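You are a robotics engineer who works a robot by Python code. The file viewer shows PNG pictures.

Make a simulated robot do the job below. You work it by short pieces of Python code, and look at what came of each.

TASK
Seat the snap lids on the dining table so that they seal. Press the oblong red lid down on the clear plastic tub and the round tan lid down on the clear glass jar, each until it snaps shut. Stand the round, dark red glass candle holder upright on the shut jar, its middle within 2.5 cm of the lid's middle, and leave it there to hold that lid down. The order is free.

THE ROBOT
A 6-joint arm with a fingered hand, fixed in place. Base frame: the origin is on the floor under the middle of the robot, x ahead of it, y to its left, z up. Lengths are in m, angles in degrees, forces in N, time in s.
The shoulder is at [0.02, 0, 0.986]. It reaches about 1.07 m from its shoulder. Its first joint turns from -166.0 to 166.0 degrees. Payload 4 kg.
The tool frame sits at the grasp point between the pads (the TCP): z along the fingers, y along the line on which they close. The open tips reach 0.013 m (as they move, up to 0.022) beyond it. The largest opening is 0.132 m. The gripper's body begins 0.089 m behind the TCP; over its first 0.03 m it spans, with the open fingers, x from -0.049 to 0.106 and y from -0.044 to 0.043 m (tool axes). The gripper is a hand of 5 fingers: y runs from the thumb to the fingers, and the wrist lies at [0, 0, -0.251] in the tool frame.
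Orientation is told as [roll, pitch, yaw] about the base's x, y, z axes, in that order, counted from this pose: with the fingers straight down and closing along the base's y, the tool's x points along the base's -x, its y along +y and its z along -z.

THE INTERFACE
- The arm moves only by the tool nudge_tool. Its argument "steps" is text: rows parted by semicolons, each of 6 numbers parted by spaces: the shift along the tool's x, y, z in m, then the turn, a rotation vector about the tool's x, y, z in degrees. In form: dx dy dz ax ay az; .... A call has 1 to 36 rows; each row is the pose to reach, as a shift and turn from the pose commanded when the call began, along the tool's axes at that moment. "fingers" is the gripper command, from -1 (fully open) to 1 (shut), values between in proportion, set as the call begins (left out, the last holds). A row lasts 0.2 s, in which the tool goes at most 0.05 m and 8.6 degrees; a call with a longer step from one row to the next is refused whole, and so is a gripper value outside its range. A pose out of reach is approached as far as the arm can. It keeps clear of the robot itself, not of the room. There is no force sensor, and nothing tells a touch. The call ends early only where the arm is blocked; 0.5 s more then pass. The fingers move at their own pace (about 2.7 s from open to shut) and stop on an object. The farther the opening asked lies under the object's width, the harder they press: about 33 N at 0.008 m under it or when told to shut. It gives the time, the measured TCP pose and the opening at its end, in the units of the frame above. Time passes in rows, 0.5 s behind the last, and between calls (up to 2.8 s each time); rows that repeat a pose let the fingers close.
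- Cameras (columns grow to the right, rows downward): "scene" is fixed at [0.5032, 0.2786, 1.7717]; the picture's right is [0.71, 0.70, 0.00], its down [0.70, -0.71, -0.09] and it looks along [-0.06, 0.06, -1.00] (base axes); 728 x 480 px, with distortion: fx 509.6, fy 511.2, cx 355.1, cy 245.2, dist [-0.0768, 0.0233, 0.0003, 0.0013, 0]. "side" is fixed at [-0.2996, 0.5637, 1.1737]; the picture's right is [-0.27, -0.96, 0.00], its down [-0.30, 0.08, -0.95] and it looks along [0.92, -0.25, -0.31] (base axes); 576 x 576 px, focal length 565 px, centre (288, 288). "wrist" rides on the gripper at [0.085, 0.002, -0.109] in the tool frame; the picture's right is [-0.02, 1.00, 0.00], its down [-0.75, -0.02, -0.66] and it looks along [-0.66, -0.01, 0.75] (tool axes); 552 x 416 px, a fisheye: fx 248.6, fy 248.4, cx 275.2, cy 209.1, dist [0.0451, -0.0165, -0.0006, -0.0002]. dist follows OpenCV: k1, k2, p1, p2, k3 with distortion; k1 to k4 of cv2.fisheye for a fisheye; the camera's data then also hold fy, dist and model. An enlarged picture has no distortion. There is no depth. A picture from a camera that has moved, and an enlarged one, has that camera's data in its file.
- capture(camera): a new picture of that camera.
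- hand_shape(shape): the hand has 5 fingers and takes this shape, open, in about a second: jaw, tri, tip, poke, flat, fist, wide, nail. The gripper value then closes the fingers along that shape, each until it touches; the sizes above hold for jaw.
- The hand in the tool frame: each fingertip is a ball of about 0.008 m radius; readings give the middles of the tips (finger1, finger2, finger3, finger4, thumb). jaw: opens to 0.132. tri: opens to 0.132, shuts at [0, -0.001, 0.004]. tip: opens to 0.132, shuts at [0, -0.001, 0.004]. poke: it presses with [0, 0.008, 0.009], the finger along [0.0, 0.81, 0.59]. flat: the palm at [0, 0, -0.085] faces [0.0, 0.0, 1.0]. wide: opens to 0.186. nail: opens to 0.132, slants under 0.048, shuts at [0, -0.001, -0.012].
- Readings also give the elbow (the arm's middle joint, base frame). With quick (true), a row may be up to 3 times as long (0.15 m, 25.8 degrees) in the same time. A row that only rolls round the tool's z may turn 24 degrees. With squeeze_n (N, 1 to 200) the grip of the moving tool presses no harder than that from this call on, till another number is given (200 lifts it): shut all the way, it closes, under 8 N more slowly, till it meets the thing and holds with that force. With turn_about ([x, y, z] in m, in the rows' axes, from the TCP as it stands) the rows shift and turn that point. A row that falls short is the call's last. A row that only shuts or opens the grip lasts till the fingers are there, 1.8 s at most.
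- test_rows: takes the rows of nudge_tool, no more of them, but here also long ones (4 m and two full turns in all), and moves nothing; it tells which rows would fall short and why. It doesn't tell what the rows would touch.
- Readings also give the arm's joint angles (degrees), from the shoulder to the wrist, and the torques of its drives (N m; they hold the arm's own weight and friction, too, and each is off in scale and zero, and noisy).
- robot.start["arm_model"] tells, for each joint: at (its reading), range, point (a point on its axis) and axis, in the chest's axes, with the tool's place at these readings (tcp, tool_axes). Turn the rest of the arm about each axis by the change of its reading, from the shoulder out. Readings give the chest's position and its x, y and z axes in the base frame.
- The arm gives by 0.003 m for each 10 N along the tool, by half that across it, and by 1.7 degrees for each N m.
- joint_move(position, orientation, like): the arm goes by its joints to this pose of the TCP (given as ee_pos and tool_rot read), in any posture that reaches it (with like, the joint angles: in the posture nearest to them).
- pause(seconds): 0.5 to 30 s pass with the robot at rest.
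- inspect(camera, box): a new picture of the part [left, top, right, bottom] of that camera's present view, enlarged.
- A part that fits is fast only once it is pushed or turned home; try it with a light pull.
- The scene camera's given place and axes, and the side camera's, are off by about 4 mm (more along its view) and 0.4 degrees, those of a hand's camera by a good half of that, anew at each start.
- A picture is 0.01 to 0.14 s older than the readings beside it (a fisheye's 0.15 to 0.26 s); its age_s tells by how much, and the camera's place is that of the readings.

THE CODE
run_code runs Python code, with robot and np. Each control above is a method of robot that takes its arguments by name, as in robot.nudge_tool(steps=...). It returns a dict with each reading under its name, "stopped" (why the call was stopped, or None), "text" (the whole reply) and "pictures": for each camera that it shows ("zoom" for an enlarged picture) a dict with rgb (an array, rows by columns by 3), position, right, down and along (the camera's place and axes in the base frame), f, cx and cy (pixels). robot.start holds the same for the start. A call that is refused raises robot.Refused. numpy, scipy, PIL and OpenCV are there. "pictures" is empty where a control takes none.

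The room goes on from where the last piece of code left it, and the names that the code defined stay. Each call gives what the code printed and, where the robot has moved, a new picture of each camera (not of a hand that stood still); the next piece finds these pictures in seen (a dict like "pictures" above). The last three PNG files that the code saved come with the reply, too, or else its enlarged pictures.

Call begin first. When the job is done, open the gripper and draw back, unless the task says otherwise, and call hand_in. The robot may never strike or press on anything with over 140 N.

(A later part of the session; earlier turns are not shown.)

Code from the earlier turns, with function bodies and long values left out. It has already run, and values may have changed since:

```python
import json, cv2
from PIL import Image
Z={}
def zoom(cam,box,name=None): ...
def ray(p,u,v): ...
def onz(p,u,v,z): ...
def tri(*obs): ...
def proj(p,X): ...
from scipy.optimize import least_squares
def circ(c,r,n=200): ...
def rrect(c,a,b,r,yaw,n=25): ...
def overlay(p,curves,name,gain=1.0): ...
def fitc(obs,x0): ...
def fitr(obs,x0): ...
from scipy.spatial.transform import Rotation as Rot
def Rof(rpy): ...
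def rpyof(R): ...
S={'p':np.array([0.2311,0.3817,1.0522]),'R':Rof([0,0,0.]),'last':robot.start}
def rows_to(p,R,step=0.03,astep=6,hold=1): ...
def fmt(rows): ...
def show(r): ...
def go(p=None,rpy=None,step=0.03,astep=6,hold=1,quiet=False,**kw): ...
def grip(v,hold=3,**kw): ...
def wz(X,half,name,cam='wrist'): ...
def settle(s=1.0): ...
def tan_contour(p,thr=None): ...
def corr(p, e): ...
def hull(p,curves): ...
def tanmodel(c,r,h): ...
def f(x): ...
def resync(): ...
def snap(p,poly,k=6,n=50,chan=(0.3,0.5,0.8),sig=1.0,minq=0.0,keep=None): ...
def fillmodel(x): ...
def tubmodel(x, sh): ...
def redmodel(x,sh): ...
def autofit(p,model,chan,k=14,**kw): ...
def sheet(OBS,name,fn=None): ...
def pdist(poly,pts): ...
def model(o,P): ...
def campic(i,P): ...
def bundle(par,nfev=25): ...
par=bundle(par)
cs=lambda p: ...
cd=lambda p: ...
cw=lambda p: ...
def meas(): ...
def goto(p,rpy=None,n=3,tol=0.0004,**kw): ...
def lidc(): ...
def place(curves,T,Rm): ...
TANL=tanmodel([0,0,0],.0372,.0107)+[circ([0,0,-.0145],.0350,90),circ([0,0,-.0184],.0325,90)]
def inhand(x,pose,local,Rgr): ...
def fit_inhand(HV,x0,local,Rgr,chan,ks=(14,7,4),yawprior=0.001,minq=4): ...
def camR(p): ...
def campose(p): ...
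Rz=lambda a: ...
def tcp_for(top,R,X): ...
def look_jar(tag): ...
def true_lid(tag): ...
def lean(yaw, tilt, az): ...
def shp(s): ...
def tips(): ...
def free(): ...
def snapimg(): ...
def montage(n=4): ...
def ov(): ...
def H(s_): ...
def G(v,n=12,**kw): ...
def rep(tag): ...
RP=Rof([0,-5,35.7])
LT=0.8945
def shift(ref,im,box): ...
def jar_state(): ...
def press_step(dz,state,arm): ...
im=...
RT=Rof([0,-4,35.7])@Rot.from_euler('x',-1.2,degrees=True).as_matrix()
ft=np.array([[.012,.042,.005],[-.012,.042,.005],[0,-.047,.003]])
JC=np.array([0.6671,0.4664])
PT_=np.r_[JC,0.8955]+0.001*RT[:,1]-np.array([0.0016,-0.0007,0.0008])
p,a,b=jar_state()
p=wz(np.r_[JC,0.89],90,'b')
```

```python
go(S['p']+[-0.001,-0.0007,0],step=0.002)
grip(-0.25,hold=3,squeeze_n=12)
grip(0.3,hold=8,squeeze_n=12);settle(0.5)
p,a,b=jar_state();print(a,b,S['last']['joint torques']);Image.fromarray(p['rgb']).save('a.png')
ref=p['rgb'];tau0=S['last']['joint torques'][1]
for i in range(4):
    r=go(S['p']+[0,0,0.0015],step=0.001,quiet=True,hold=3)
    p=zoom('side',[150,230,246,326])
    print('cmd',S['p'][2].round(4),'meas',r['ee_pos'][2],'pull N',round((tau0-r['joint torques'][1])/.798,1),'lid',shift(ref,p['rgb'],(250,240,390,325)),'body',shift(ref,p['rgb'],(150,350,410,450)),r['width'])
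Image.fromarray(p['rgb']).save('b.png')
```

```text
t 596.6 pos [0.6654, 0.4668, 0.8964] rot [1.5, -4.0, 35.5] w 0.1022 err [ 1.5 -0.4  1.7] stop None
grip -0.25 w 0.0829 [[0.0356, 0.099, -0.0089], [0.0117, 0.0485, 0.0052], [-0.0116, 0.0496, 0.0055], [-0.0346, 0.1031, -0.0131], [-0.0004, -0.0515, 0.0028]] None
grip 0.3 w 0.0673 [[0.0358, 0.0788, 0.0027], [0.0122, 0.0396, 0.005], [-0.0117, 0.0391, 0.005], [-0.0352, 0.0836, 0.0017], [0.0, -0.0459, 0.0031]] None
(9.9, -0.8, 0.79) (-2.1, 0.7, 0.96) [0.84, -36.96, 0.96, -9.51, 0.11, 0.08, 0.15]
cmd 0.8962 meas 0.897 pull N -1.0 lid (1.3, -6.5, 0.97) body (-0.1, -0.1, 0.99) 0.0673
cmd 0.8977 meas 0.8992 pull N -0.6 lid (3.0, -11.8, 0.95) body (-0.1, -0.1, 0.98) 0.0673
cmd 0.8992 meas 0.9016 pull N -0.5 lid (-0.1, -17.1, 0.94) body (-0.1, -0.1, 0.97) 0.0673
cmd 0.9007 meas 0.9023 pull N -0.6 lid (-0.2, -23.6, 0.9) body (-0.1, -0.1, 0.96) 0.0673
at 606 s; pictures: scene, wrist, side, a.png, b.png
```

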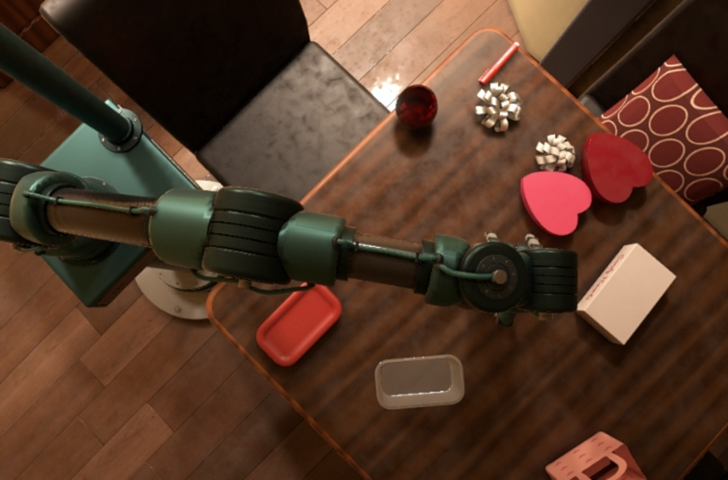

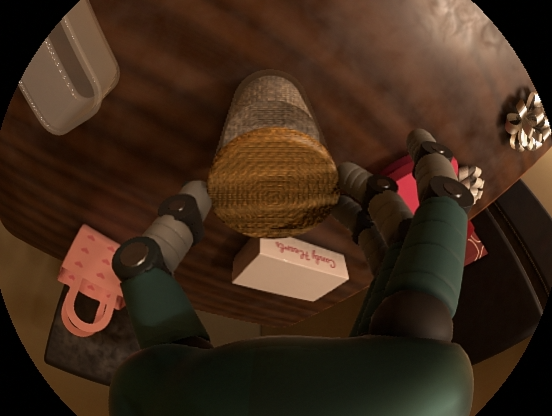

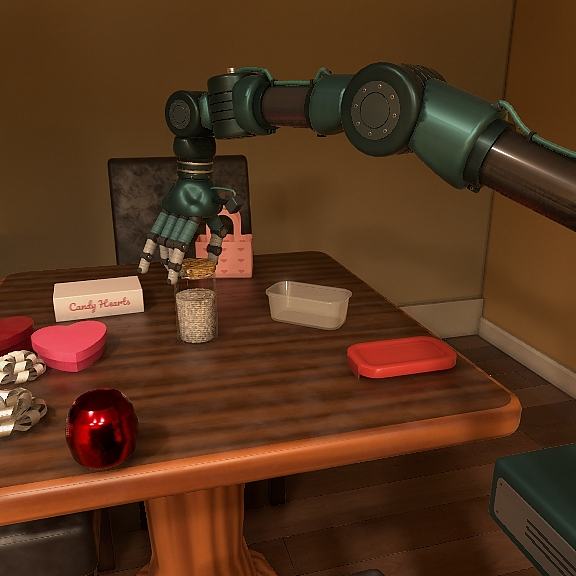

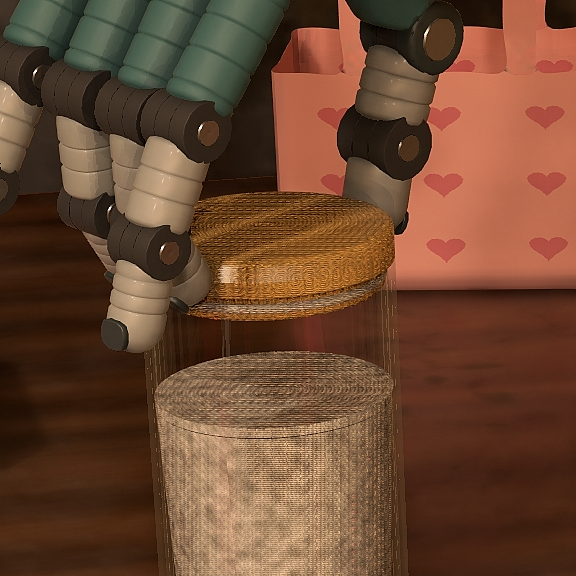

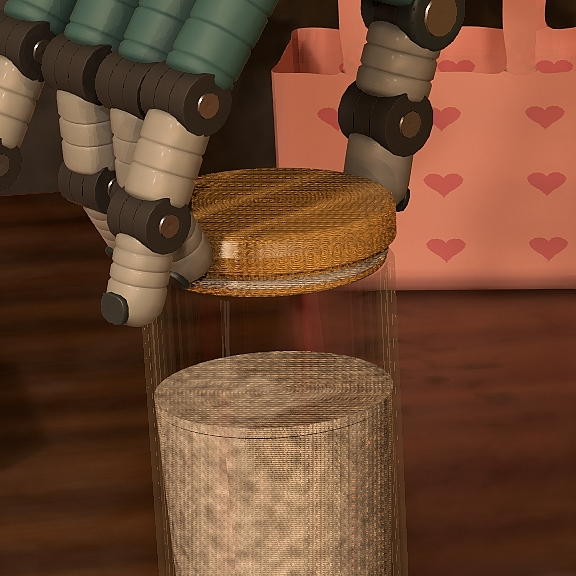

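```python
for i in range(9):
    r=go(S['p']+[0,0,-0.001],step=0.001,quiet=True,hold=3)
    p=zoom('side',[150,230,246,326])
    print('cmd',S['p'][2].round(4),'meas',r['ee_pos'],'push N',round((r['joint torques'][1]+36.4)/.798,1),'lid',shift(ref,p['rgb'],(250,240,390,325)),'body',shift(ref,p['rgb'],(150,350,410,450)),r['width'])
Image.fromarray(p['rgb']).save('b.png')
```

```text
cmd 0.8997 meas [0.6652, 0.4665, 0.9019] push N -0.2 lid (0.9, -20.7, 0.91) body (-0.1, -0.1, 0.96) 0.0673
cmd 0.8987 meas [0.6659, 0.4663, 0.902] push N 0.3 lid (0.7, -18.4, 0.92) body (0.0, -0.2, 0.96) 0.0673
cmd 0.8977 meas [0.6669, 0.4672, 0.899] push N -0.6 lid (0.0, -14.4, 0.95) body (-0.0, -0.1, 0.97) 0.0673
cmd 0.8967 meas [0.6665, 0.4663, 0.8989] push N -0.4 lid (0.9, -10.8, 0.96) body (-0.1, -0.1, 0.98) 0.0673
cmd 0.8957 meas [0.6654, 0.4661, 0.8986] push N -0.5 lid (0.5, -7.1, 0.97) body (-0.1, -0.1, 0.99) 0.0673
cmd 0.8947 meas [0.6656, 0.4647, 0.895] push N 0.2 lid (7.4, -0.6, 0.98) body (0.6, -0.4, 0.99) 0.0673
cmd 0.8937 meas [0.6648, 0.4668, 0.8962] push N -0.6 lid (0.6, 0.1, 0.99) body (-0.1, -0.0, 1.0) 0.0673
cmd 0.8927 meas [0.6651, 0.4676, 0.8952] push N 0.9 lid (1.0, 1.3, 0.98) body (-0.1, -0.0, 1.0) 0.0673
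cmd 0.8917 meas [0.665, 0.4677, 0.8948] push N 1.9 lid (1.1, 1.3, 0.98) body (-0.1, 0.0, 1.0) 0.0747
at 616 s; pictures: scene, wrist, side, b.png
```

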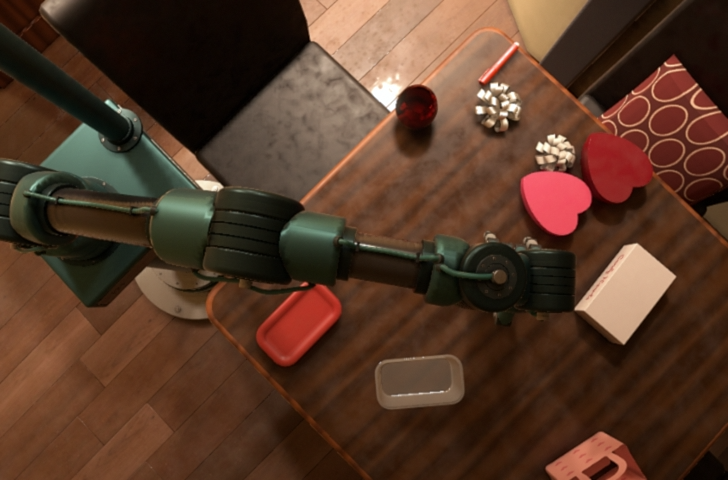

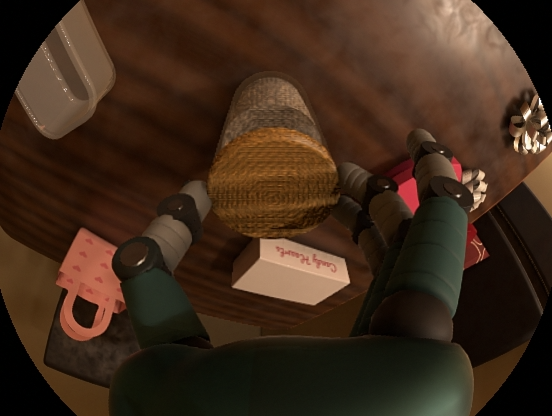

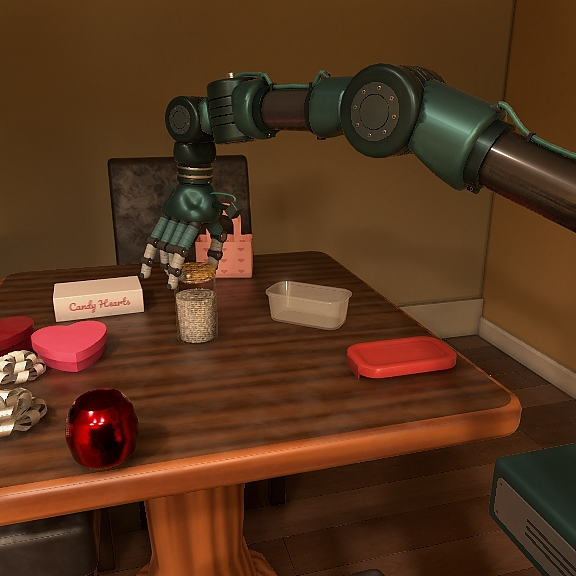

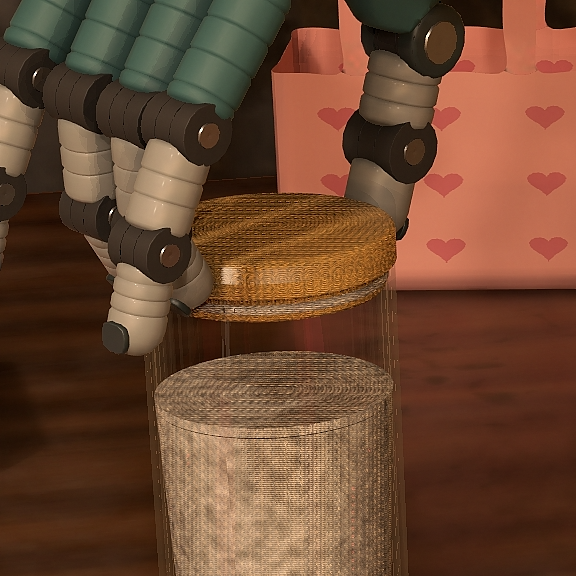

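```python
go(S['p']+[0,0,0.0012],step=0.001,quiet=True)
grip(-0.25,hold=6);grip(-0.6,hold=3)
go(S['p']+[-0.002,-0.001,0.025],step=0.008)
go([0.53,0.37,0.98],[0,-10,10]);settle()
def measure_jar(tag):
    pd_=zoom('side',[150,250,246,346],tag+'d');ps=zoom('scene',[452,245,532,325],tag+'s')
    F=par['fill'];x=np.r_[JC,0.8945,0,0,JC]
    lid=lambda x,full:place(TANL if full else TANL[:4],x[:3],Rot.from_rotvec([x[3],x[4],0]).as_matrix())
    for k in(8,4,3):
        Hs=lambda x:[hull(cd(pd_),lid(x,1)),hull(cs(ps),lid(x,0)),hull(cd(pd_),fillmodel(np.r_[x[5:7],F[2:]])),hull(cs(ps),fillmodel(np.r_[x[5:7],F[2:]]))]
        h=Hs(x)
        pts=[snap(pd_,h[0],k,80,chan=(0.3,1,-1.2),minq=3),snap(ps,h[1],k,80,chan=(0.3,1,-1.2),minq=3),snap(pd_,h[2],k,80,minq=5),
             snap(ps,h[3],k,80,minq=5,keep=lambda q,n:cv2.pointPolygonTest(h[1].astype(np.float32),tuple(map(float,q)),True)<-10)]
        s=least_squares(lambda x:np.concatenate([pdist(a,b) for a,b in zip(Hs(x),pts)]),x,loss='cauchy',x_scale=[.001]*3+[.01]*2+[.001]*2);x=s.x
    print(tag,'lid',x[:3].round(5),'tilt',np.degrees(x[3:5]).round(2),'jar',x[5:].round(5),'lid-jar mm',((x[:2]-x[5:])*1000).round(2),[len(a) for a in pts])
    return x
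xj=measure_jar('M1')
```

```text
grip -0.25 w 0.0834 [[0.0353, 0.1018, -0.0108], [0.0119, 0.0491, 0.0052], [-0.0117, 0.0497, 0.0054], [-0.0349, 0.0969, -0.0072], [-0.0002, -0.0523, 0.0028]] None
grip -0.6 w 0.1055 [[0.0348, 0.1031, -0.0125], [0.0123, 0.0609, 0.005], [-0.0118, 0.0606, 0.0059], [-0.0354, 0.0983, -0.0075], [0.0001, -0.0639, 0.0039]] None
t 621.6 pos [0.6631, 0.4659, 0.9188] rot [1.3, -3.8, 35.5] w 0.1055 err [ 1.2 -0.3  0.9] stop None
t 623.2 pos [0.5311, 0.3694, 0.9822] rot [-0.1, -10.1, 9.6] w 0.1055 err [ 1.1 -0.6  2.2] stop None
M1 lid [0.6659 0.4661 0.8946] tilt [-0.12 -0.51] jar [0.6668 0.4667] lid-jar mm [-0.88 -0.67] [72, 74, 79, 23]
at 624 s; pictures: scene, wrist, side, M1d.png, M1s.png
```

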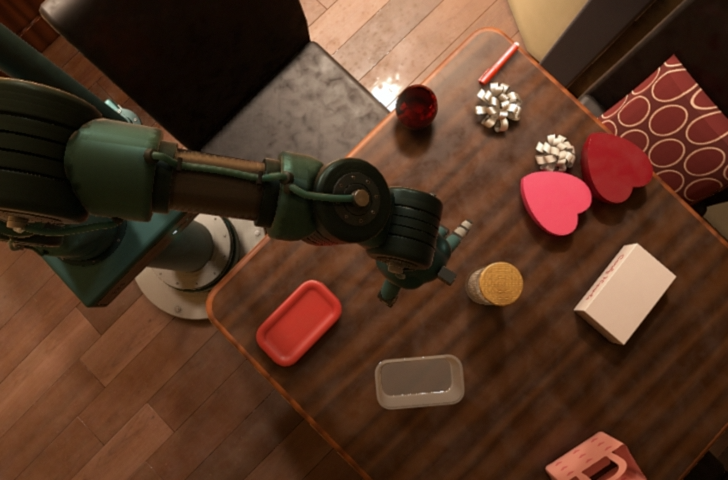

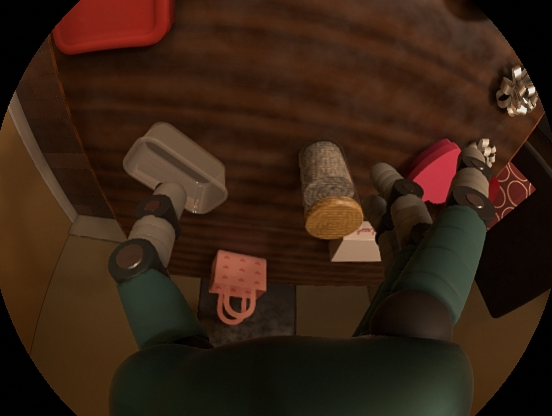

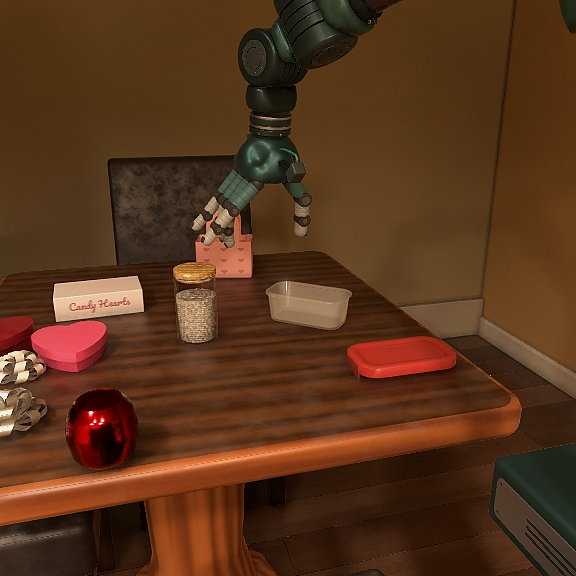

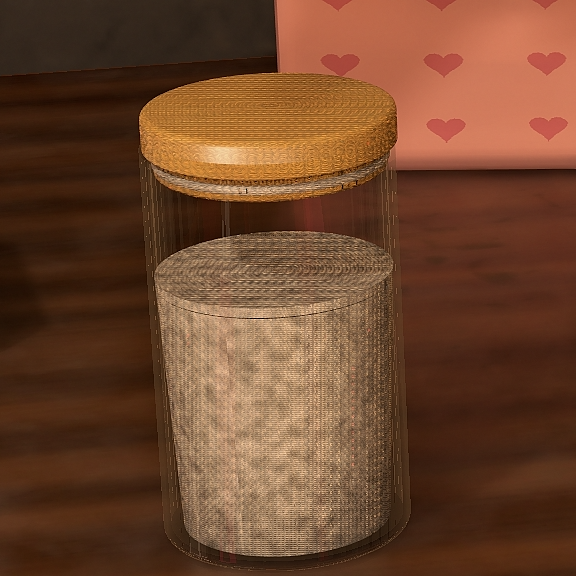

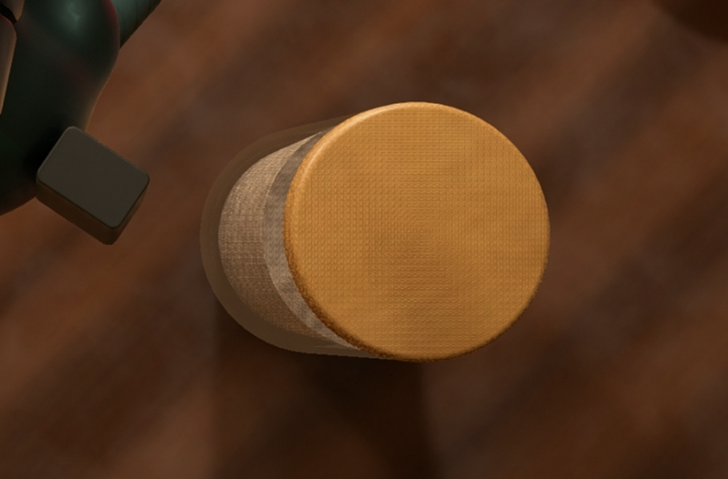

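```python
grip(0.55,hold=3,squeeze_n=200)
JC=xj[5:].copy()
PP=np.array([JC[0],JC[1],LT])-RP@np.array([0,-0.001,0.0153])-np.array([0.0015,-0.0005,0])
go(PP+[-0.02,-0.015,.03],RP,step=0.02)
go(PP+[0,0,.003],RP,step=0.005);settle()
tau0=S['last']['joint torques'][1]
ref=zoom('side',[150,230,246,326])['rgb']
def jar_state():
    p=zoom('side',[150,230,246,326])
    return p,shift(ref,p['rgb'],(170,270,390,335)),shift(ref,p['rgb'],(150,350,410,450))
for i in range(13):
    F,p,r=press_step(0.003,jar_state,0.798)
    if F>58 or r['stopped']:break
settle(2);p,a,b=jar_state();print(a,b,S['last']['joint torques'])
Image.fromarray(p['rgb']).save('a.png')
```

```text
grip 0.55 w 0.0296 [[0.0349, 0.1021, -0.012], [0.0119, 0.0219, 0.0044], [-0.0117, 0.0224, 0.0057], [-0.0352, 0.1024, -0.0124], [0.0007, -0.025, 0.003]] None
t 629.0 pos [0.6445, 0.4507, 0.9421] rot [-0.1, -5.0, 35.5] w 0.0296 err [ 0.9 -1.6  2.4] stop None
t 631.0 pos [0.6647, 0.4661, 0.9142] rot [-0.1, -5.1, 35.5] w 0.0296 err [ 1.1 -1.2  1.5] stop None
cmd z 0.9097 meas 0.9127 F~0 N lid px (0.1, 0.0, 1.0) body px (0.0, 0.0, 1.0) tips [0.024  0.0051] [0.0224 0.0057] [-0.025  0.003] None
cmd z 0.9067 meas 0.9098 F~4 N lid px (0.2, 0.0, 1.0) body px (0.0, 0.0, 1.0) tips [0.024  0.0051] [0.0224 0.0057] [-0.025  0.003] None
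cmd z 0.9037 meas 0.9095 F~8 N lid px (-0.2, -0.5, 0.99) body px (-0.1, -0.4, 0.99) tips [0.024  0.0051] [0.0224 0.0057] [-0.025  0.003] None
cmd z 0.9007 meas 0.9107 F~15 N lid px (1.0, -0.2, 0.99) body px (0.8, -0.3, 0.99) tips [0.022  0.0052] [0.0224 0.0057] [-0.025  0.003] None
cmd z 0.8977 meas 0.9104 F~20 N lid px (0.7, -0.2, 0.99) body px (0.6, -0.3, 0.99) tips [0.022  0.0052] [0.0224 0.0057] [-0.025  0.003] None
cmd z 0.8947 meas 0.9105 F~23 N lid px (0.8, -0.2, 0.99) body px (0.7, -0.3, 0.99) tips [0.022  0.0052] [0.0224 0.0057] [-0.025  0.003] None
cmd z 0.8917 meas 0.9104 F~31 N lid px (0.9, -0.1, 0.99) body px (0.7, -0.3, 0.99) tips [0.022  0.0052] [0.0224 0.0057] [-0.025  0.003] None
cmd z 0.8887 meas 0.9103 F~34 N lid px (0.9, -0.1, 1.0) body px (0.7, -0.3, 1.0) tips [0.022  0.0052] [0.0224 0.0057] [-0.025  0.003] None
cmd z 0.8857 meas 0.9106 F~40 N lid px (0.9, -0.1, 1.0) body px (0.7, -0.3, 1.0) tips [0.022  0.0052] [0.0224 0.0057] [-0.025  0.003] None
cmd z 0.8827 meas 0.9085 F~46 N lid px (0.9, -0.1, 0.99) body px (0.7, -0.3, 1.0) tips [0.0233 0.0056] [0.0224 0.0057] [-0.025  0.003] None
cmd z 0.8797 meas 0.9086 F~52 N lid px (0.9, -0.1, 0.99) body px (0.7, -0.3, 0.99) tips [0.0233 0.0056] [0.0224 0.0057] [-0.025  0.003] None
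cmd z 0.8767 meas 0.9088 F~56 N lid px (0.9, -0.1, 0.99) body px (0.7, -0.3, 0.99) tips [0.0221 0.0051] [0.0224 0.0057] [-0.025  0.003] None
cmd z 0.8737 meas 0.9030 F~50 N lid px (0.6, -0.1, 0.99) body px (0.2, -0.1, 0.99) tips [ 0.0125 -0.0012] [0.0093 0.0008] [-0.016  -0.0036] None
(-0.2, 0.3, 0.99) (-0.7, 0.2, 0.99) [-4.52, 3.57, 1.06, 10.09, -0.9, 0.58, 0.11]
at 652 s; pictures: scene, wrist, side, a.png
```

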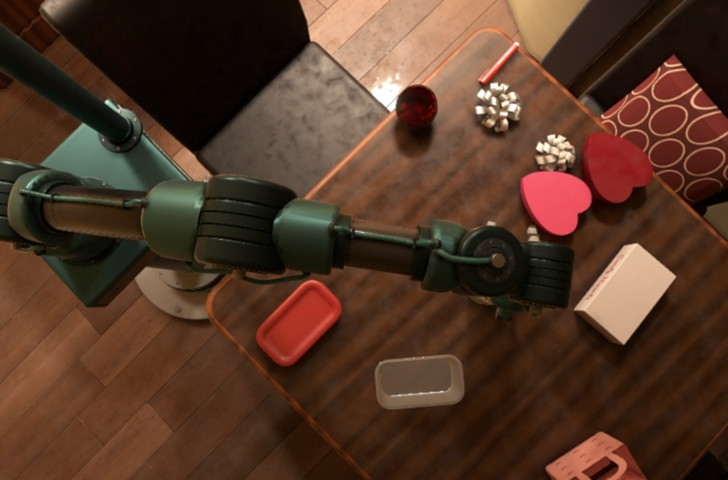

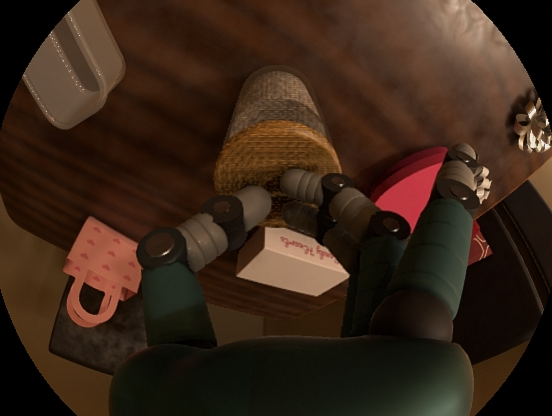

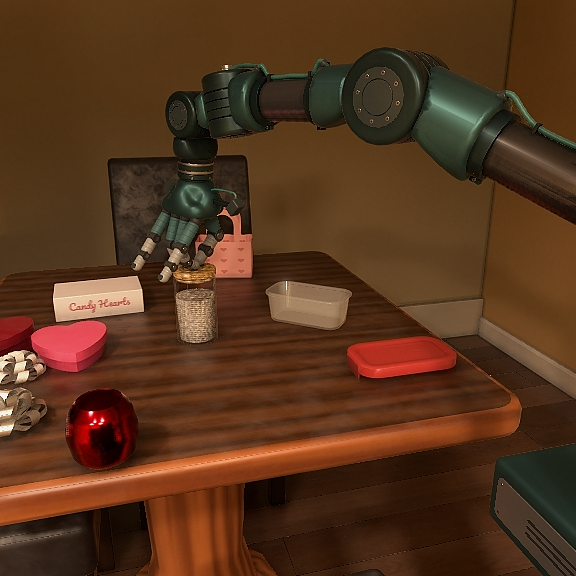

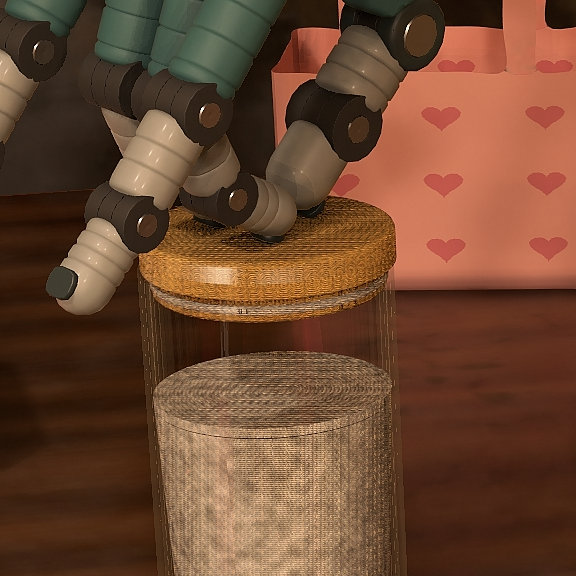

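```python
for i in range(7):
    F,p,r=press_step(-0.006,jar_state,0.798)
go(S['p']+[-0.004,-0.003,0.02],step=0.008)
go([0.53,0.37,0.98],[0,-10,10]);settle()
xj=measure_jar('M2');print(S['last']['fingertips'])
```

```text
cmd z 0.8797 meas 0.9025 F~41 N lid px (-0.2, 0.5, 0.99) body px (-0.8, 0.3, 0.99) tips [ 0.01   -0.0013] [0.0124 0.0007] [-0.0112 -0.0024] None
cmd z 0.8857 meas 0.9045 F~32 N lid px (-0.1, 0.5, 0.99) body px (-0.8, 0.3, 0.99) tips [0.0099 0.0002] [0.0148 0.003 ] [-0.013  -0.0018] None
cmd z 0.8917 meas 0.9051 F~22 N lid px (-0.2, 0.3, 0.99) body px (-0.8, 0.2, 0.99) tips [0.0124 0.0012] [0.0157 0.0028] [-0.0147 -0.0006] None
cmd z 0.8977 meas 0.9063 F~15 N lid px (-0.8, -0.1, 0.99) body px (-1.3, -0.0, 0.99) tips [0.015 0.003] [0.0203 0.0042] [-0.0174  0.001 ] None
cmd z 0.9037 meas 0.9094 F~6 N lid px (0.2, 0.1, 0.99) body px (-0.4, 0.1, 1.0) tips [0.0176 0.0039] [0.022  0.0049] [-0.0208  0.0022] None
cmd z 0.9097 meas 0.9109 F~-1 N lid px (-0.0, -0.1, 0.99) body px (-0.3, -0.1, 1.0) tips [0.0232 0.0055] [0.0233 0.005 ] [-0.0248  0.0033] None
cmd z 0.9157 meas 0.9169 F~-0 N lid px (-0.2, -0.1, 1.0) body px (-0.3, -0.1, 1.0) tips [0.0232 0.0055] [0.0233 0.005 ] [-0.0248  0.0033] None
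t 666.3 pos [0.6621, 0.4645, 0.9367] rot [-0.2, -5.2, 35.4] w 0.0294 err [2.5 0.2 1. ] stop None
t 668.2 pos [0.5311, 0.3692, 0.9824] rot [0.1, -10.0, 10.0] w 0.0294 err [ 1.1 -0.8  2.4] stop None
M2 lid [0.6661 0.4663 0.8945] tilt [-0.06 -0.5 ] jar [0.667  0.4669] lid-jar mm [-0.87 -0.66] [72, 76, 78, 25]
[[0.0342, 0.0969, -0.0073], [0.0124, 0.0232, 0.0055], [-0.0122, 0.0233, 0.005], [-0.0352, 0.1014, -0.0098], [0.0006, -0.0248, 0.0033]]
at 669 s; pictures: scene, wrist, side, M2d.png, M2s.png
```

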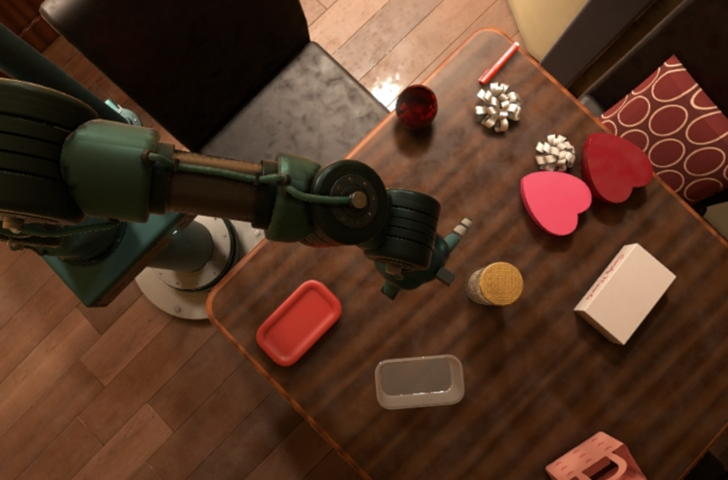

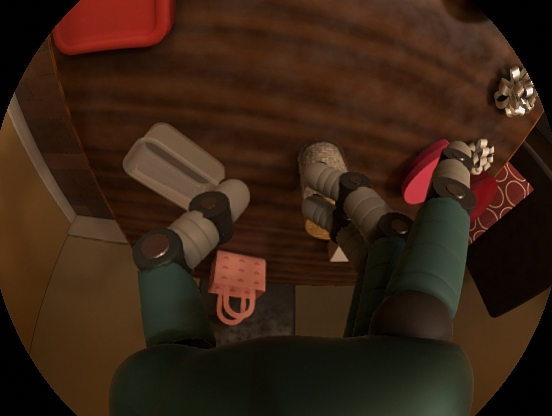

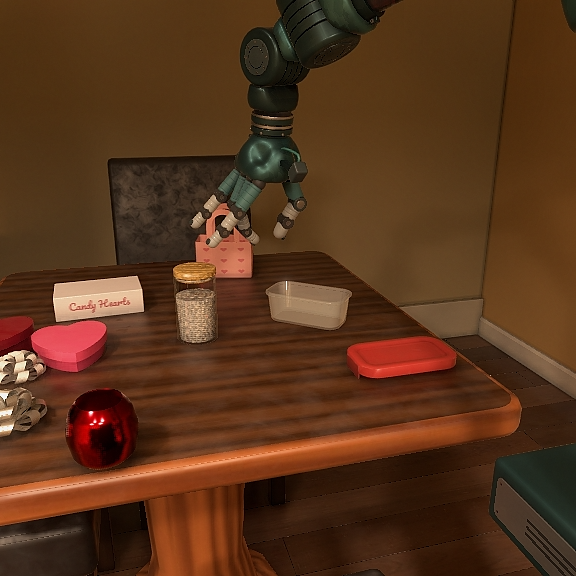

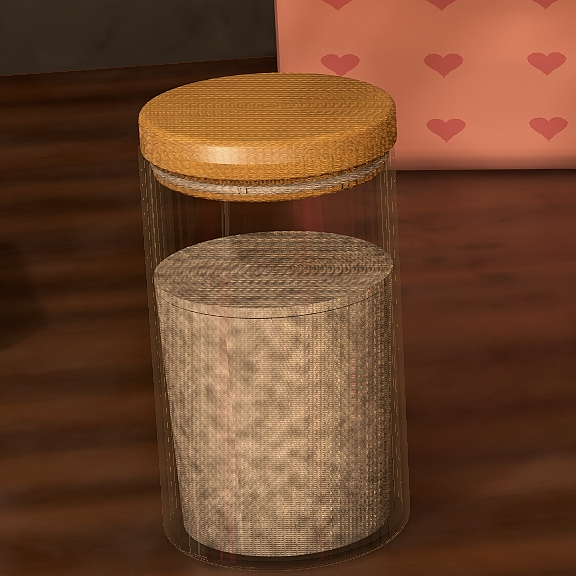

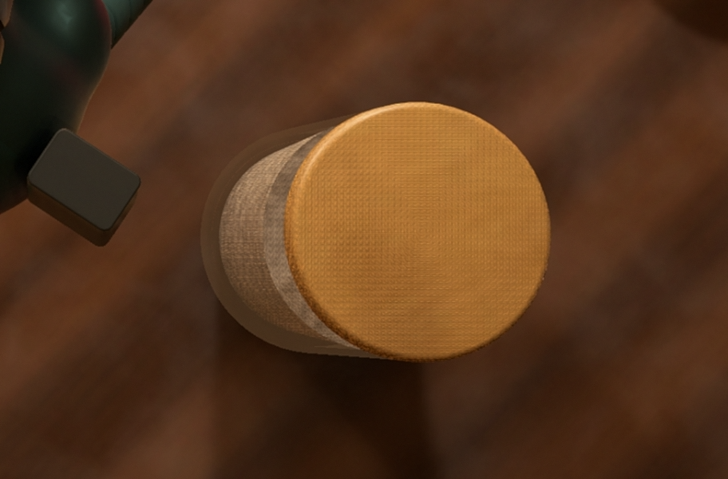

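```python
grip(-0.55,hold=3)
LC=xj[:2].copy()
PT_=np.r_[LC,0.8965]+0.001*RT[:,1]-np.array([0.0020,0.0,0.0008])
go(PT_+[-0.01,-0.007,0.035],RT,step=0.02)
go(PT_+[0,0,0.02],RT,step=0.01)
go(PT_,RT,step=0.005);settle()
print(campose(robot.capture(camera='wrist')['pictures']['wrist'])[0], meas()[0], S['last']['joint torques'])
ref=zoom('side',[150,250,246,346])['rgb']
def st(tag):
    p=zoom('side',[150,250,246,346]);r=S['last']
    print(tag,'cmd',S['p'].round(4),'meas',r['ee_pos'],'tau',r['joint torques'],'w',r['width'],'\n    lid',shift(ref,p['rgb'],(290,120,405,205)),'fill edge',shift(ref,p['rgb'],(330,225,410,330)),'front tex',shift(ref,p['rgb'],(230,350,340,480)),'base',shift(ref,p['rgb'],(160,470,415,550)))
    return p
st('open')
grip(-0.25,hold=3,squeeze_n=8)
grip(0.3,hold=8,squeeze_n=8);settle(0.5)
p=st('gripped');Image.fromarray(p['rgb']).save('a.png')
for i in range(2):
    go(S['p'],Rz(2.5)@S['R'],astep=1,quiet=True,hold=3);p=st('twist')
Image.fromarray(p['rgb']).save('b.png')
```

```text
grip -0.55 w 0.1005 [[0.0342, 0.0969, -0.0073], [0.0111, 0.0587, 0.0055], [-0.0127, 0.0586, 0.0065], [-0.0352, 0.1014, -0.0098], [0.0007, -0.0609, 0.0032]] None
t 673.8 pos [0.6555, 0.4589, 0.9357] rot [1.3, -3.9, 35.7] w 0.1005 err [ 2.  -1.2  5. ] stop None
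t 674.7 pos [0.6648, 0.4658, 0.9173] rot [1.3, -3.9, 35.6] w 0.1005 err [ 1.3 -1.3  1.6] stop None
t 676.1 pos [0.6651, 0.4665, 0.8968] rot [1.3, -3.8, 35.6] w 0.1005 err [ 1.6 -0.6  1.1] stop None
[0.6643 0.4665 0.8955] [0.6651 0.4665 0.8967] [0.27, -36.39, 0.98, -9.58, 0.0, -0.04, 0.12]
open cmd [0.6635 0.4671 0.8957] meas [0.6651, 0.4665, 0.8967] tau [0.27, -36.39, 0.98, -9.58, 0.0, -0.04, 0.12] w 0.1005 
    lid (0.0, 0.0, 1.0) fill edge (0.0, -0.0, 1.0) front tex (0.0, -0.0, 1.0) base (0.0, -0.0, 1.0)
grip -0.25 w 0.0827 [[0.0351, 0.1033, -0.012], [0.0121, 0.0498, 0.0046], [-0.0124, 0.049, 0.0049], [-0.0357, 0.1025, -0.0122], [-0.0007, -0.0526, 0.0028]] None
grip 0.3 w 0.0676 [[0.0349, 0.0894, -0.0012], [0.0123, 0.0402, 0.0048], [-0.012, 0.0403, 0.0051], [-0.0356, 0.0832, 0.0021], [0.0002, -0.0465, 0.0023]] None
gripped cmd [0.6635 0.4671 0.8957] meas [0.665, 0.4667, 0.8965] tau [1.1, -36.7, 1.05, -9.45, 0.08, 0.08, 0.17] w 0.0676 
    lid (0.5, 0.1, 0.99) fill edge (0.4, -0.1, 0.99) front tex (0.4, -0.2, 0.98) base (0.5, -0.3, 1.0)
twist cmd [0.6635 0.4671 0.8957] meas [0.665, 0.4667, 0.8965] tau [0.07, -36.64, 1.04, -9.55, -0.02, -0.05, 0.11] w 0.0675 
    lid (0.9, -0.1, 0.99) fill edge (1.1, -0.3, 0.98) front tex (5.0, -0.7, 0.92) base (2.4, -0.4, 0.99)
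twist cmd [0.6635 0.4671 0.8957] meas [0.6652, 0.4665, 0.8986] tau [0.36, -36.23, 0.96, -9.32, -0.09, -0.1, 0.17] w 0.0675 
    lid (-0.3, -8.0, 0.93) fill edge (0.3, -0.2, 0.94) front tex (8.7, -0.8, 0.86) base (2.2, -0.2, 0.97)
at 685 s; pictures: scene, wrist, side, a.png, b.png
```

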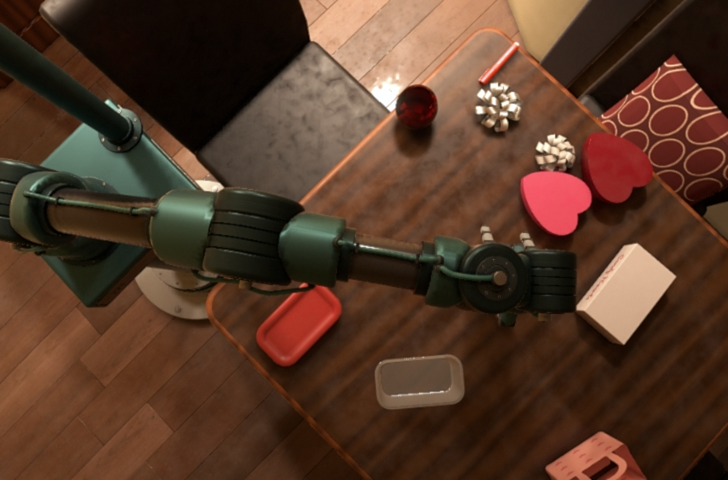

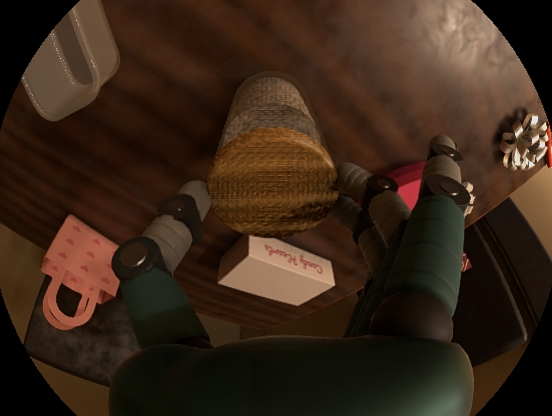

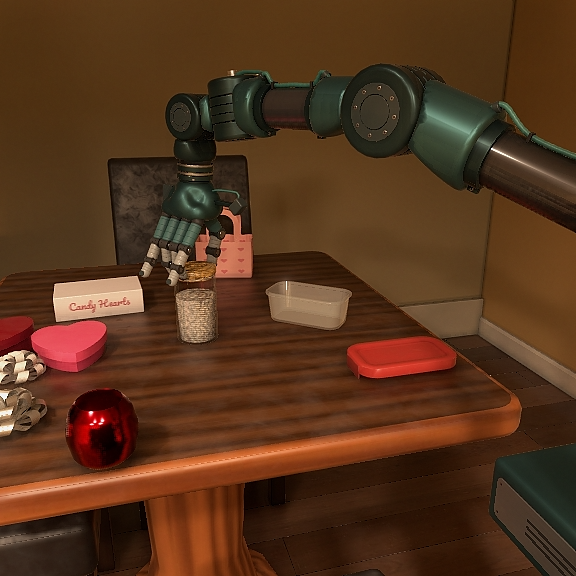

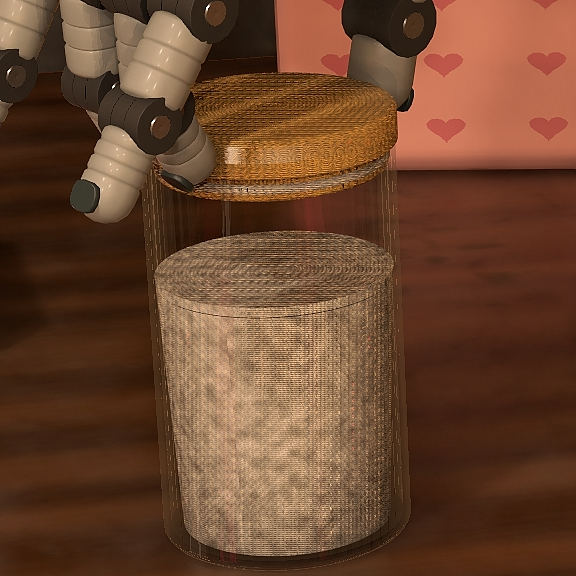

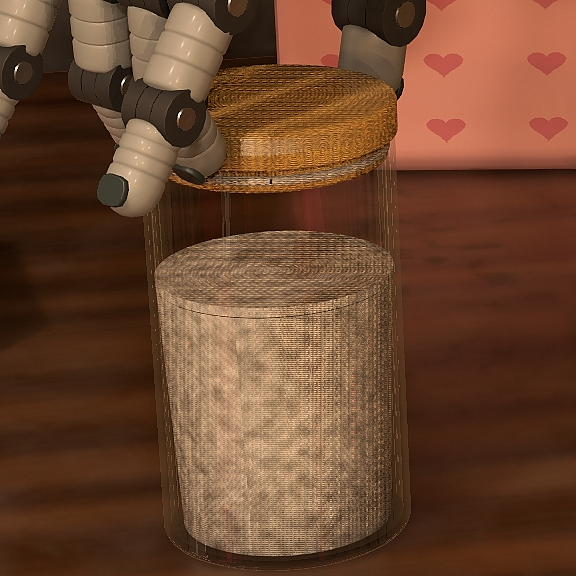

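```python
settle(1);p=st('now')
for i in range(2):
    go(S['p'],Rz(-2.5)@S['R'],astep=1,quiet=True,hold=3);p=st('twist back')
Image.fromarray(p['rgb']).save('b.png')
```

```text
now cmd [0.6635 0.4671 0.8957] meas [0.6651, 0.4666, 0.8983] tau [0.32, -36.82, 1.05, -9.49, 0.03, -0.03, 0.14] w 0.0675 
    lid (-0.2, -6.9, 0.94) fill edge (0.4, -0.2, 0.94) front tex (8.7, -0.8, 0.86) base (2.2, -0.2, 0.97)
twist back cmd [0.6635 0.4671 0.8957] meas [0.6635, 0.4668, 0.8963] tau [0.46, -36.24, 1.05, -9.35, 0.02, 0.26, 0.13] w 0.0675 
    lid (2.2, -0.6, 0.98) fill edge (0.4, -0.3, 0.95) front tex (8.8, -0.7, 0.9) base (2.4, -0.3, 0.97)
twist back cmd [0.6635 0.4671 0.8957] meas [0.6638, 0.4669, 0.8961] tau [0.32, -36.7, 1.15, -9.33, 0.03, 0.05, 0.15] w 0.0675 
    lid (2.2, -0.0, 0.98) fill edge (0.4, -0.4, 0.96) front tex (8.7, -0.8, 0.94) base (2.4, -0.2, 0.97)
at 688 s; pictures: scene, wrist, side, b.png
```

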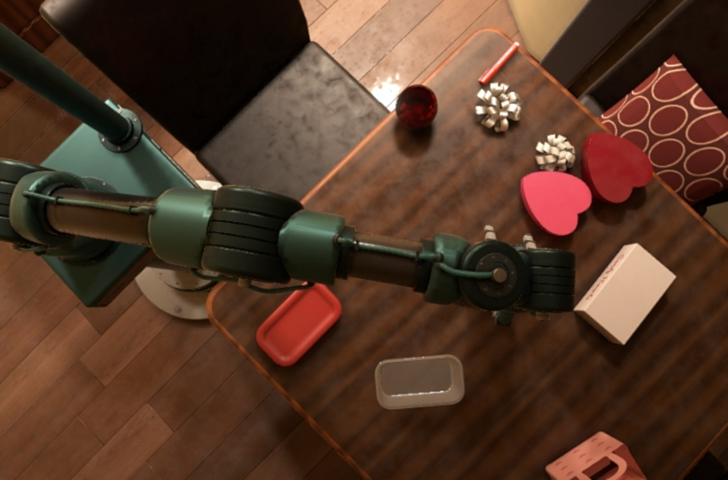

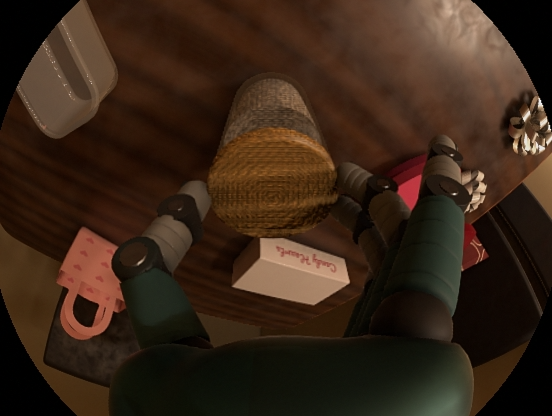

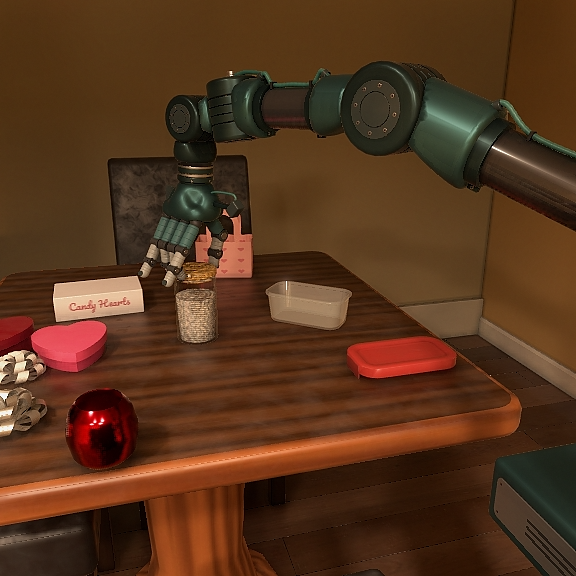

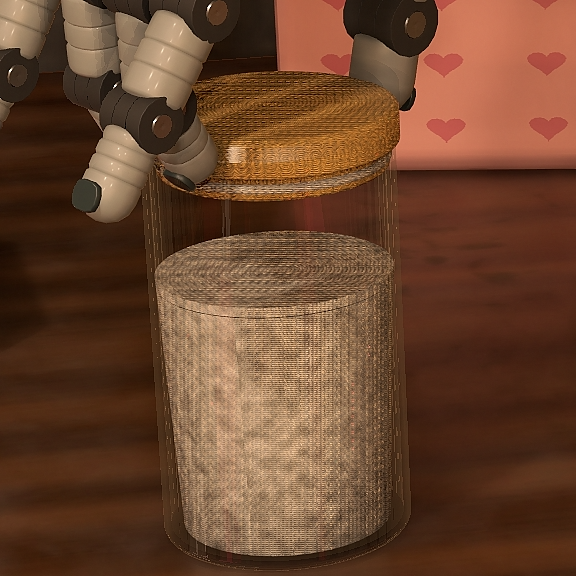

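```python
go(S['p']+[0.0008,0.0004,-0.0025],step=0.001,quiet=True,hold=3);p=st('pushed')
go(S['p'],Rz(-3)@S['R'],astep=1,quiet=True,hold=3);p=st('twist')
go(S['p'],Rz(3)@S['R'],astep=1,quiet=True,hold=3);p=st('back')
grip(-0.25,hold=6);grip(-0.6,hold=3)
go(S['p']+[-0.002,-0.001,0.027],step=0.008)
go([0.53,0.37,0.98],[0,-10,10]);settle()
xj=measure_jar('M3')
```

```text
pushed cmd [0.6643 0.4675 0.8932] meas [0.6664, 0.4664, 0.8959] tau [0.09, -34.7, 1.03, -8.9, 0.05, -0.13, 0.1] w 0.0675 
    lid (0.1, -0.6, 0.99) fill edge (0.2, -0.5, 0.96) front tex (8.4, -0.7, 0.94) base (2.0, -0.2, 0.97)
twist cmd [0.6643 0.4675 0.8932] meas [0.665, 0.4662, 0.8949] tau [-0.47, -34.27, 0.99, -8.17, -0.08, 0.17, 0.15] w 0.0674 
    lid (2.2, 0.2, 0.98) fill edge (0.1, -0.6, 0.96) front tex (8.2, -0.6, 0.9) base (2.1, -0.3, 0.97)
back cmd [0.6643 0.4675 0.8932] meas [0.6651, 0.4657, 0.8949] tau [0.42, -34.36, 1.04, -8.82, 0.07, -0.04, 0.11] w 0.0675 
    lid (3.7, -0.0, 0.98) fill edge (0.5, -0.2, 0.95) front tex (11.8, -0.7, 0.91) base (2.5, 0.3, 0.96)
grip -0.25 w 0.0822 [[0.0346, 0.1011, -0.0101], [0.0114, 0.0493, 0.0054], [-0.0116, 0.0487, 0.0052], [-0.0347, 0.0988, -0.0085], [0.0003, -0.0511, 0.0037]] None
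grip -0.6 w 0.105 [[0.0346, 0.1011, -0.0101], [0.0122, 0.0602, 0.0051], [-0.0122, 0.0612, 0.0056], [-0.0347, 0.0988, -0.0085], [0.0, -0.0631, 0.0027]] None
t 697.7 pos [0.6642, 0.4651, 0.9222] rot [1.1, -3.9, 35.4] w 0.105 err [ 1.9 -1.4  2. ] stop None
t 699.3 pos [0.5297, 0.3664, 0.9808] rot [0.3, -9.8, 9.7] w 0.105 err [-0.3 -3.6  0.8] stop None
M3 lid [0.6659 0.4651 0.8945] tilt [-0.08 -0.55] jar [0.6667 0.4664] lid-jar mm [-0.78 -1.36] [71, 75, 78, 22]
at 700 s; pictures: scene, wrist, side, M3d.png, M3s.png
```

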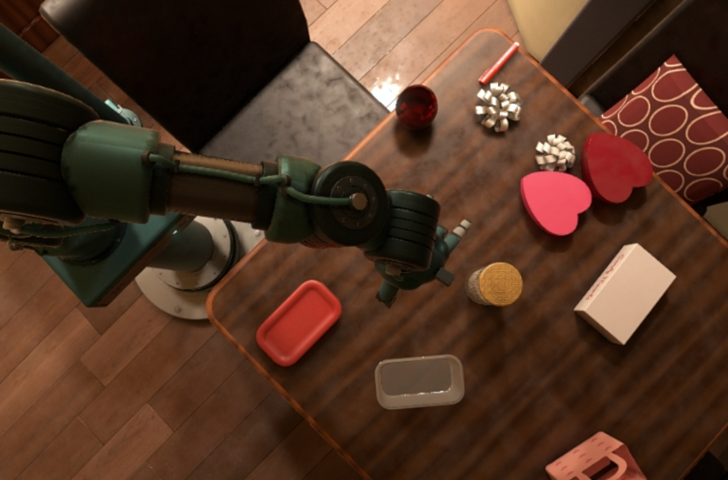

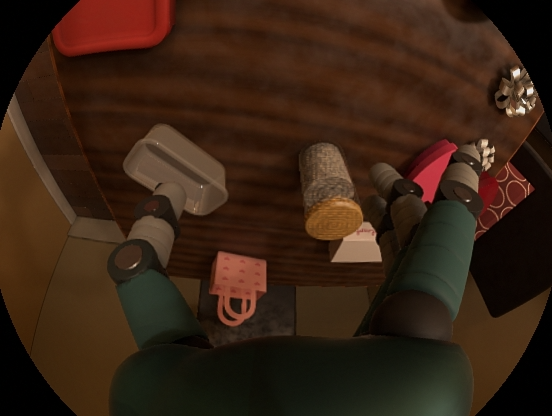

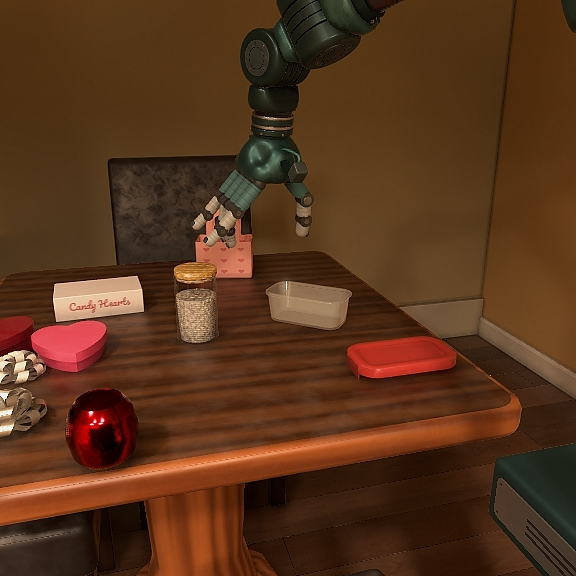

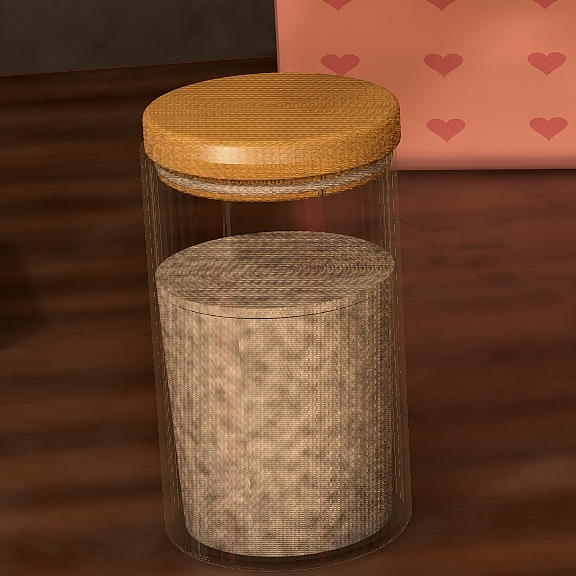

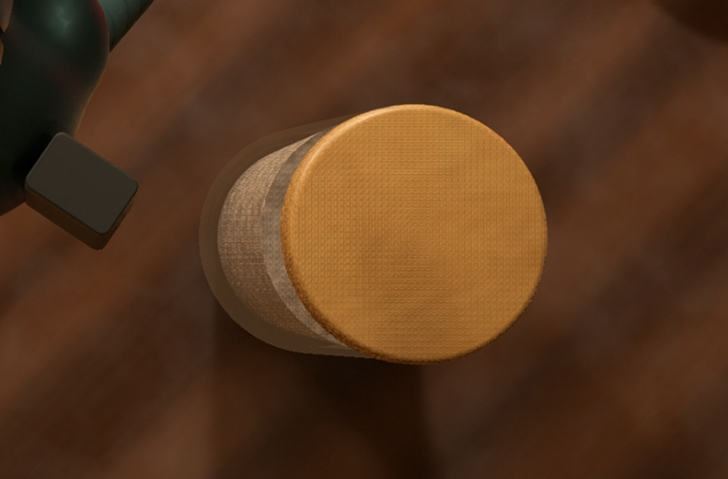

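```python
grip(-0.8,hold=3,squeeze_n=200)
RN=Rof([0,-6,0])
th=np.array(S['last']['fingertips'][4]);th[0]=0
def thumb_to(P,**kw): return go(np.array(P)-RN@th-np.array([0.0015,-0.0007,0.0012]),RN,**kw)
LC=xj[:2].copy()
thumb_to([LC[0]-0.02,LC[1]-0.058,0.925],step=0.02)
thumb_to([LC[0],LC[1]-0.056,0.8915],step=0.008);settle()
ref=zoom('side',[150,250,246,346])['rgb']
def st(tag):
    p=zoom('side',[150,250,246,346]);r=S['last']
    a,b,c=shift(ref,p['rgb'],(130,100,260,205)),shift(ref,p['rgb'],(140,225,260,330)),shift(ref,p['rgb'],(160,470,415,550))
    print(tag,'cmd y %.4f'%S['p'][1],'meas',r['ee_pos'],'tau1',r['joint torques'][0],'lid',a,'fill',b,'base',c)
    return p,a,b
go(S['p']+[0,0.005,0],step=0.002,quiet=True,hold=3);p,a,b=st('near')
for i in range(12):
    go(S['p']+[0,0.0007,0],step=0.001,quiet=True,hold=3);p,a,b=st('nudge')
    if a[0]<-3.5:break
Image.fromarray(p['rgb']).save('a.png')
go(S['p']+[0,-0.006,0],step=0.002,quiet=True,hold=3);p,a,b=st('away')
```

```text
grip -0.8 w 0.1186 [[0.0346, 0.1011, -0.0101], [0.0115, 0.0684, 0.0046], [-0.0129, 0.068, 0.0058], [-0.0347, 0.0988, -0.0085], [-0.0001, -0.0703, 0.0038]] None
t 704.0 pos [0.6456, 0.4781, 0.9282] rot [-0.2, -6.0, -0.3] w 0.1187 err [1.6 0.  0.6] stop None
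t 705.4 pos [0.6652, 0.479, 0.8949] rot [-0.2, -6.0, -0.3] w 0.1187 err [ 1.2 -1.1  0.8] stop None
near cmd y 0.4851 meas [0.6636, 0.4837, 0.8969] tau1 0.12 lid (-0.2, -0.0, 1.0) fill (-0.0, -0.0, 1.0) base (0.0, -0.0, 1.0)
nudge cmd y 0.4858 meas [0.6643, 0.485, 0.8953] tau1 0.24 lid (-0.2, -0.1, 1.0) fill (-0.0, -0.0, 1.0) base (-0.0, -0.0, 1.0)
nudge cmd y 0.4865 meas [0.6643, 0.485, 0.8953] tau1 0.29 lid (-0.2, -0.1, 1.0) fill (-0.0, -0.0, 1.0) base (0.0, -0.0, 1.0)
nudge cmd y 0.4872 meas [0.6644, 0.4854, 0.8954] tau1 0.34 lid (-0.2, -0.0, 1.0) fill (-0.0, -0.0, 1.0) base (0.0, -0.0, 1.0)
nudge cmd y 0.4879 meas [0.6628, 0.487, 0.8947] tau1 0.35 lid (-0.2, -0.0, 1.0) fill (-0.0, -0.0, 1.0) base (0.0, -0.0, 1.0)
nudge cmd y 0.4886 meas [0.6628, 0.4875, 0.8949] tau1 0.13 lid (-0.2, -0.0, 1.0) fill (-0.0, -0.0, 1.0) base (0.0, -0.0, 1.0)
nudge cmd y 0.4893 meas [0.6628, 0.4875, 0.8948] tau1 0.21 lid (-0.2, -0.0, 1.0) fill (-0.0, -0.0, 1.0) base (0.0, -0.0, 1.0)
nudge cmd y 0.4900 meas [0.6637, 0.4895, 0.8951] tau1 -0.33 lid (-1.7, -0.0, 0.99) fill (-0.9, 0.0, 1.0) base (-0.3, -0.1, 1.0)
nudge cmd y 0.4907 meas [0.6639, 0.4896, 0.8951] tau1 -0.21 lid (-1.9, -0.1, 0.99) fill (-1.0, -0.0, 1.0) base (-0.3, -0.2, 1.0)
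nudge cmd y 0.4914 meas [0.6634, 0.49, 0.8954] tau1 -0.59 lid (-5.6, -0.1, 0.99) fill (-2.9, -0.0, 0.99) base (-0.7, -0.4, 1.0)
away cmd y 0.4854 meas [0.6631, 0.4847, 0.8965] tau1 0.62 lid (-0.4, 0.1, 1.0) fill (-0.2, 0.0, 1.0) base (-0.2, 0.1, 1.0)
at 718 s; pictures: scene, wrist, side, a.png
```

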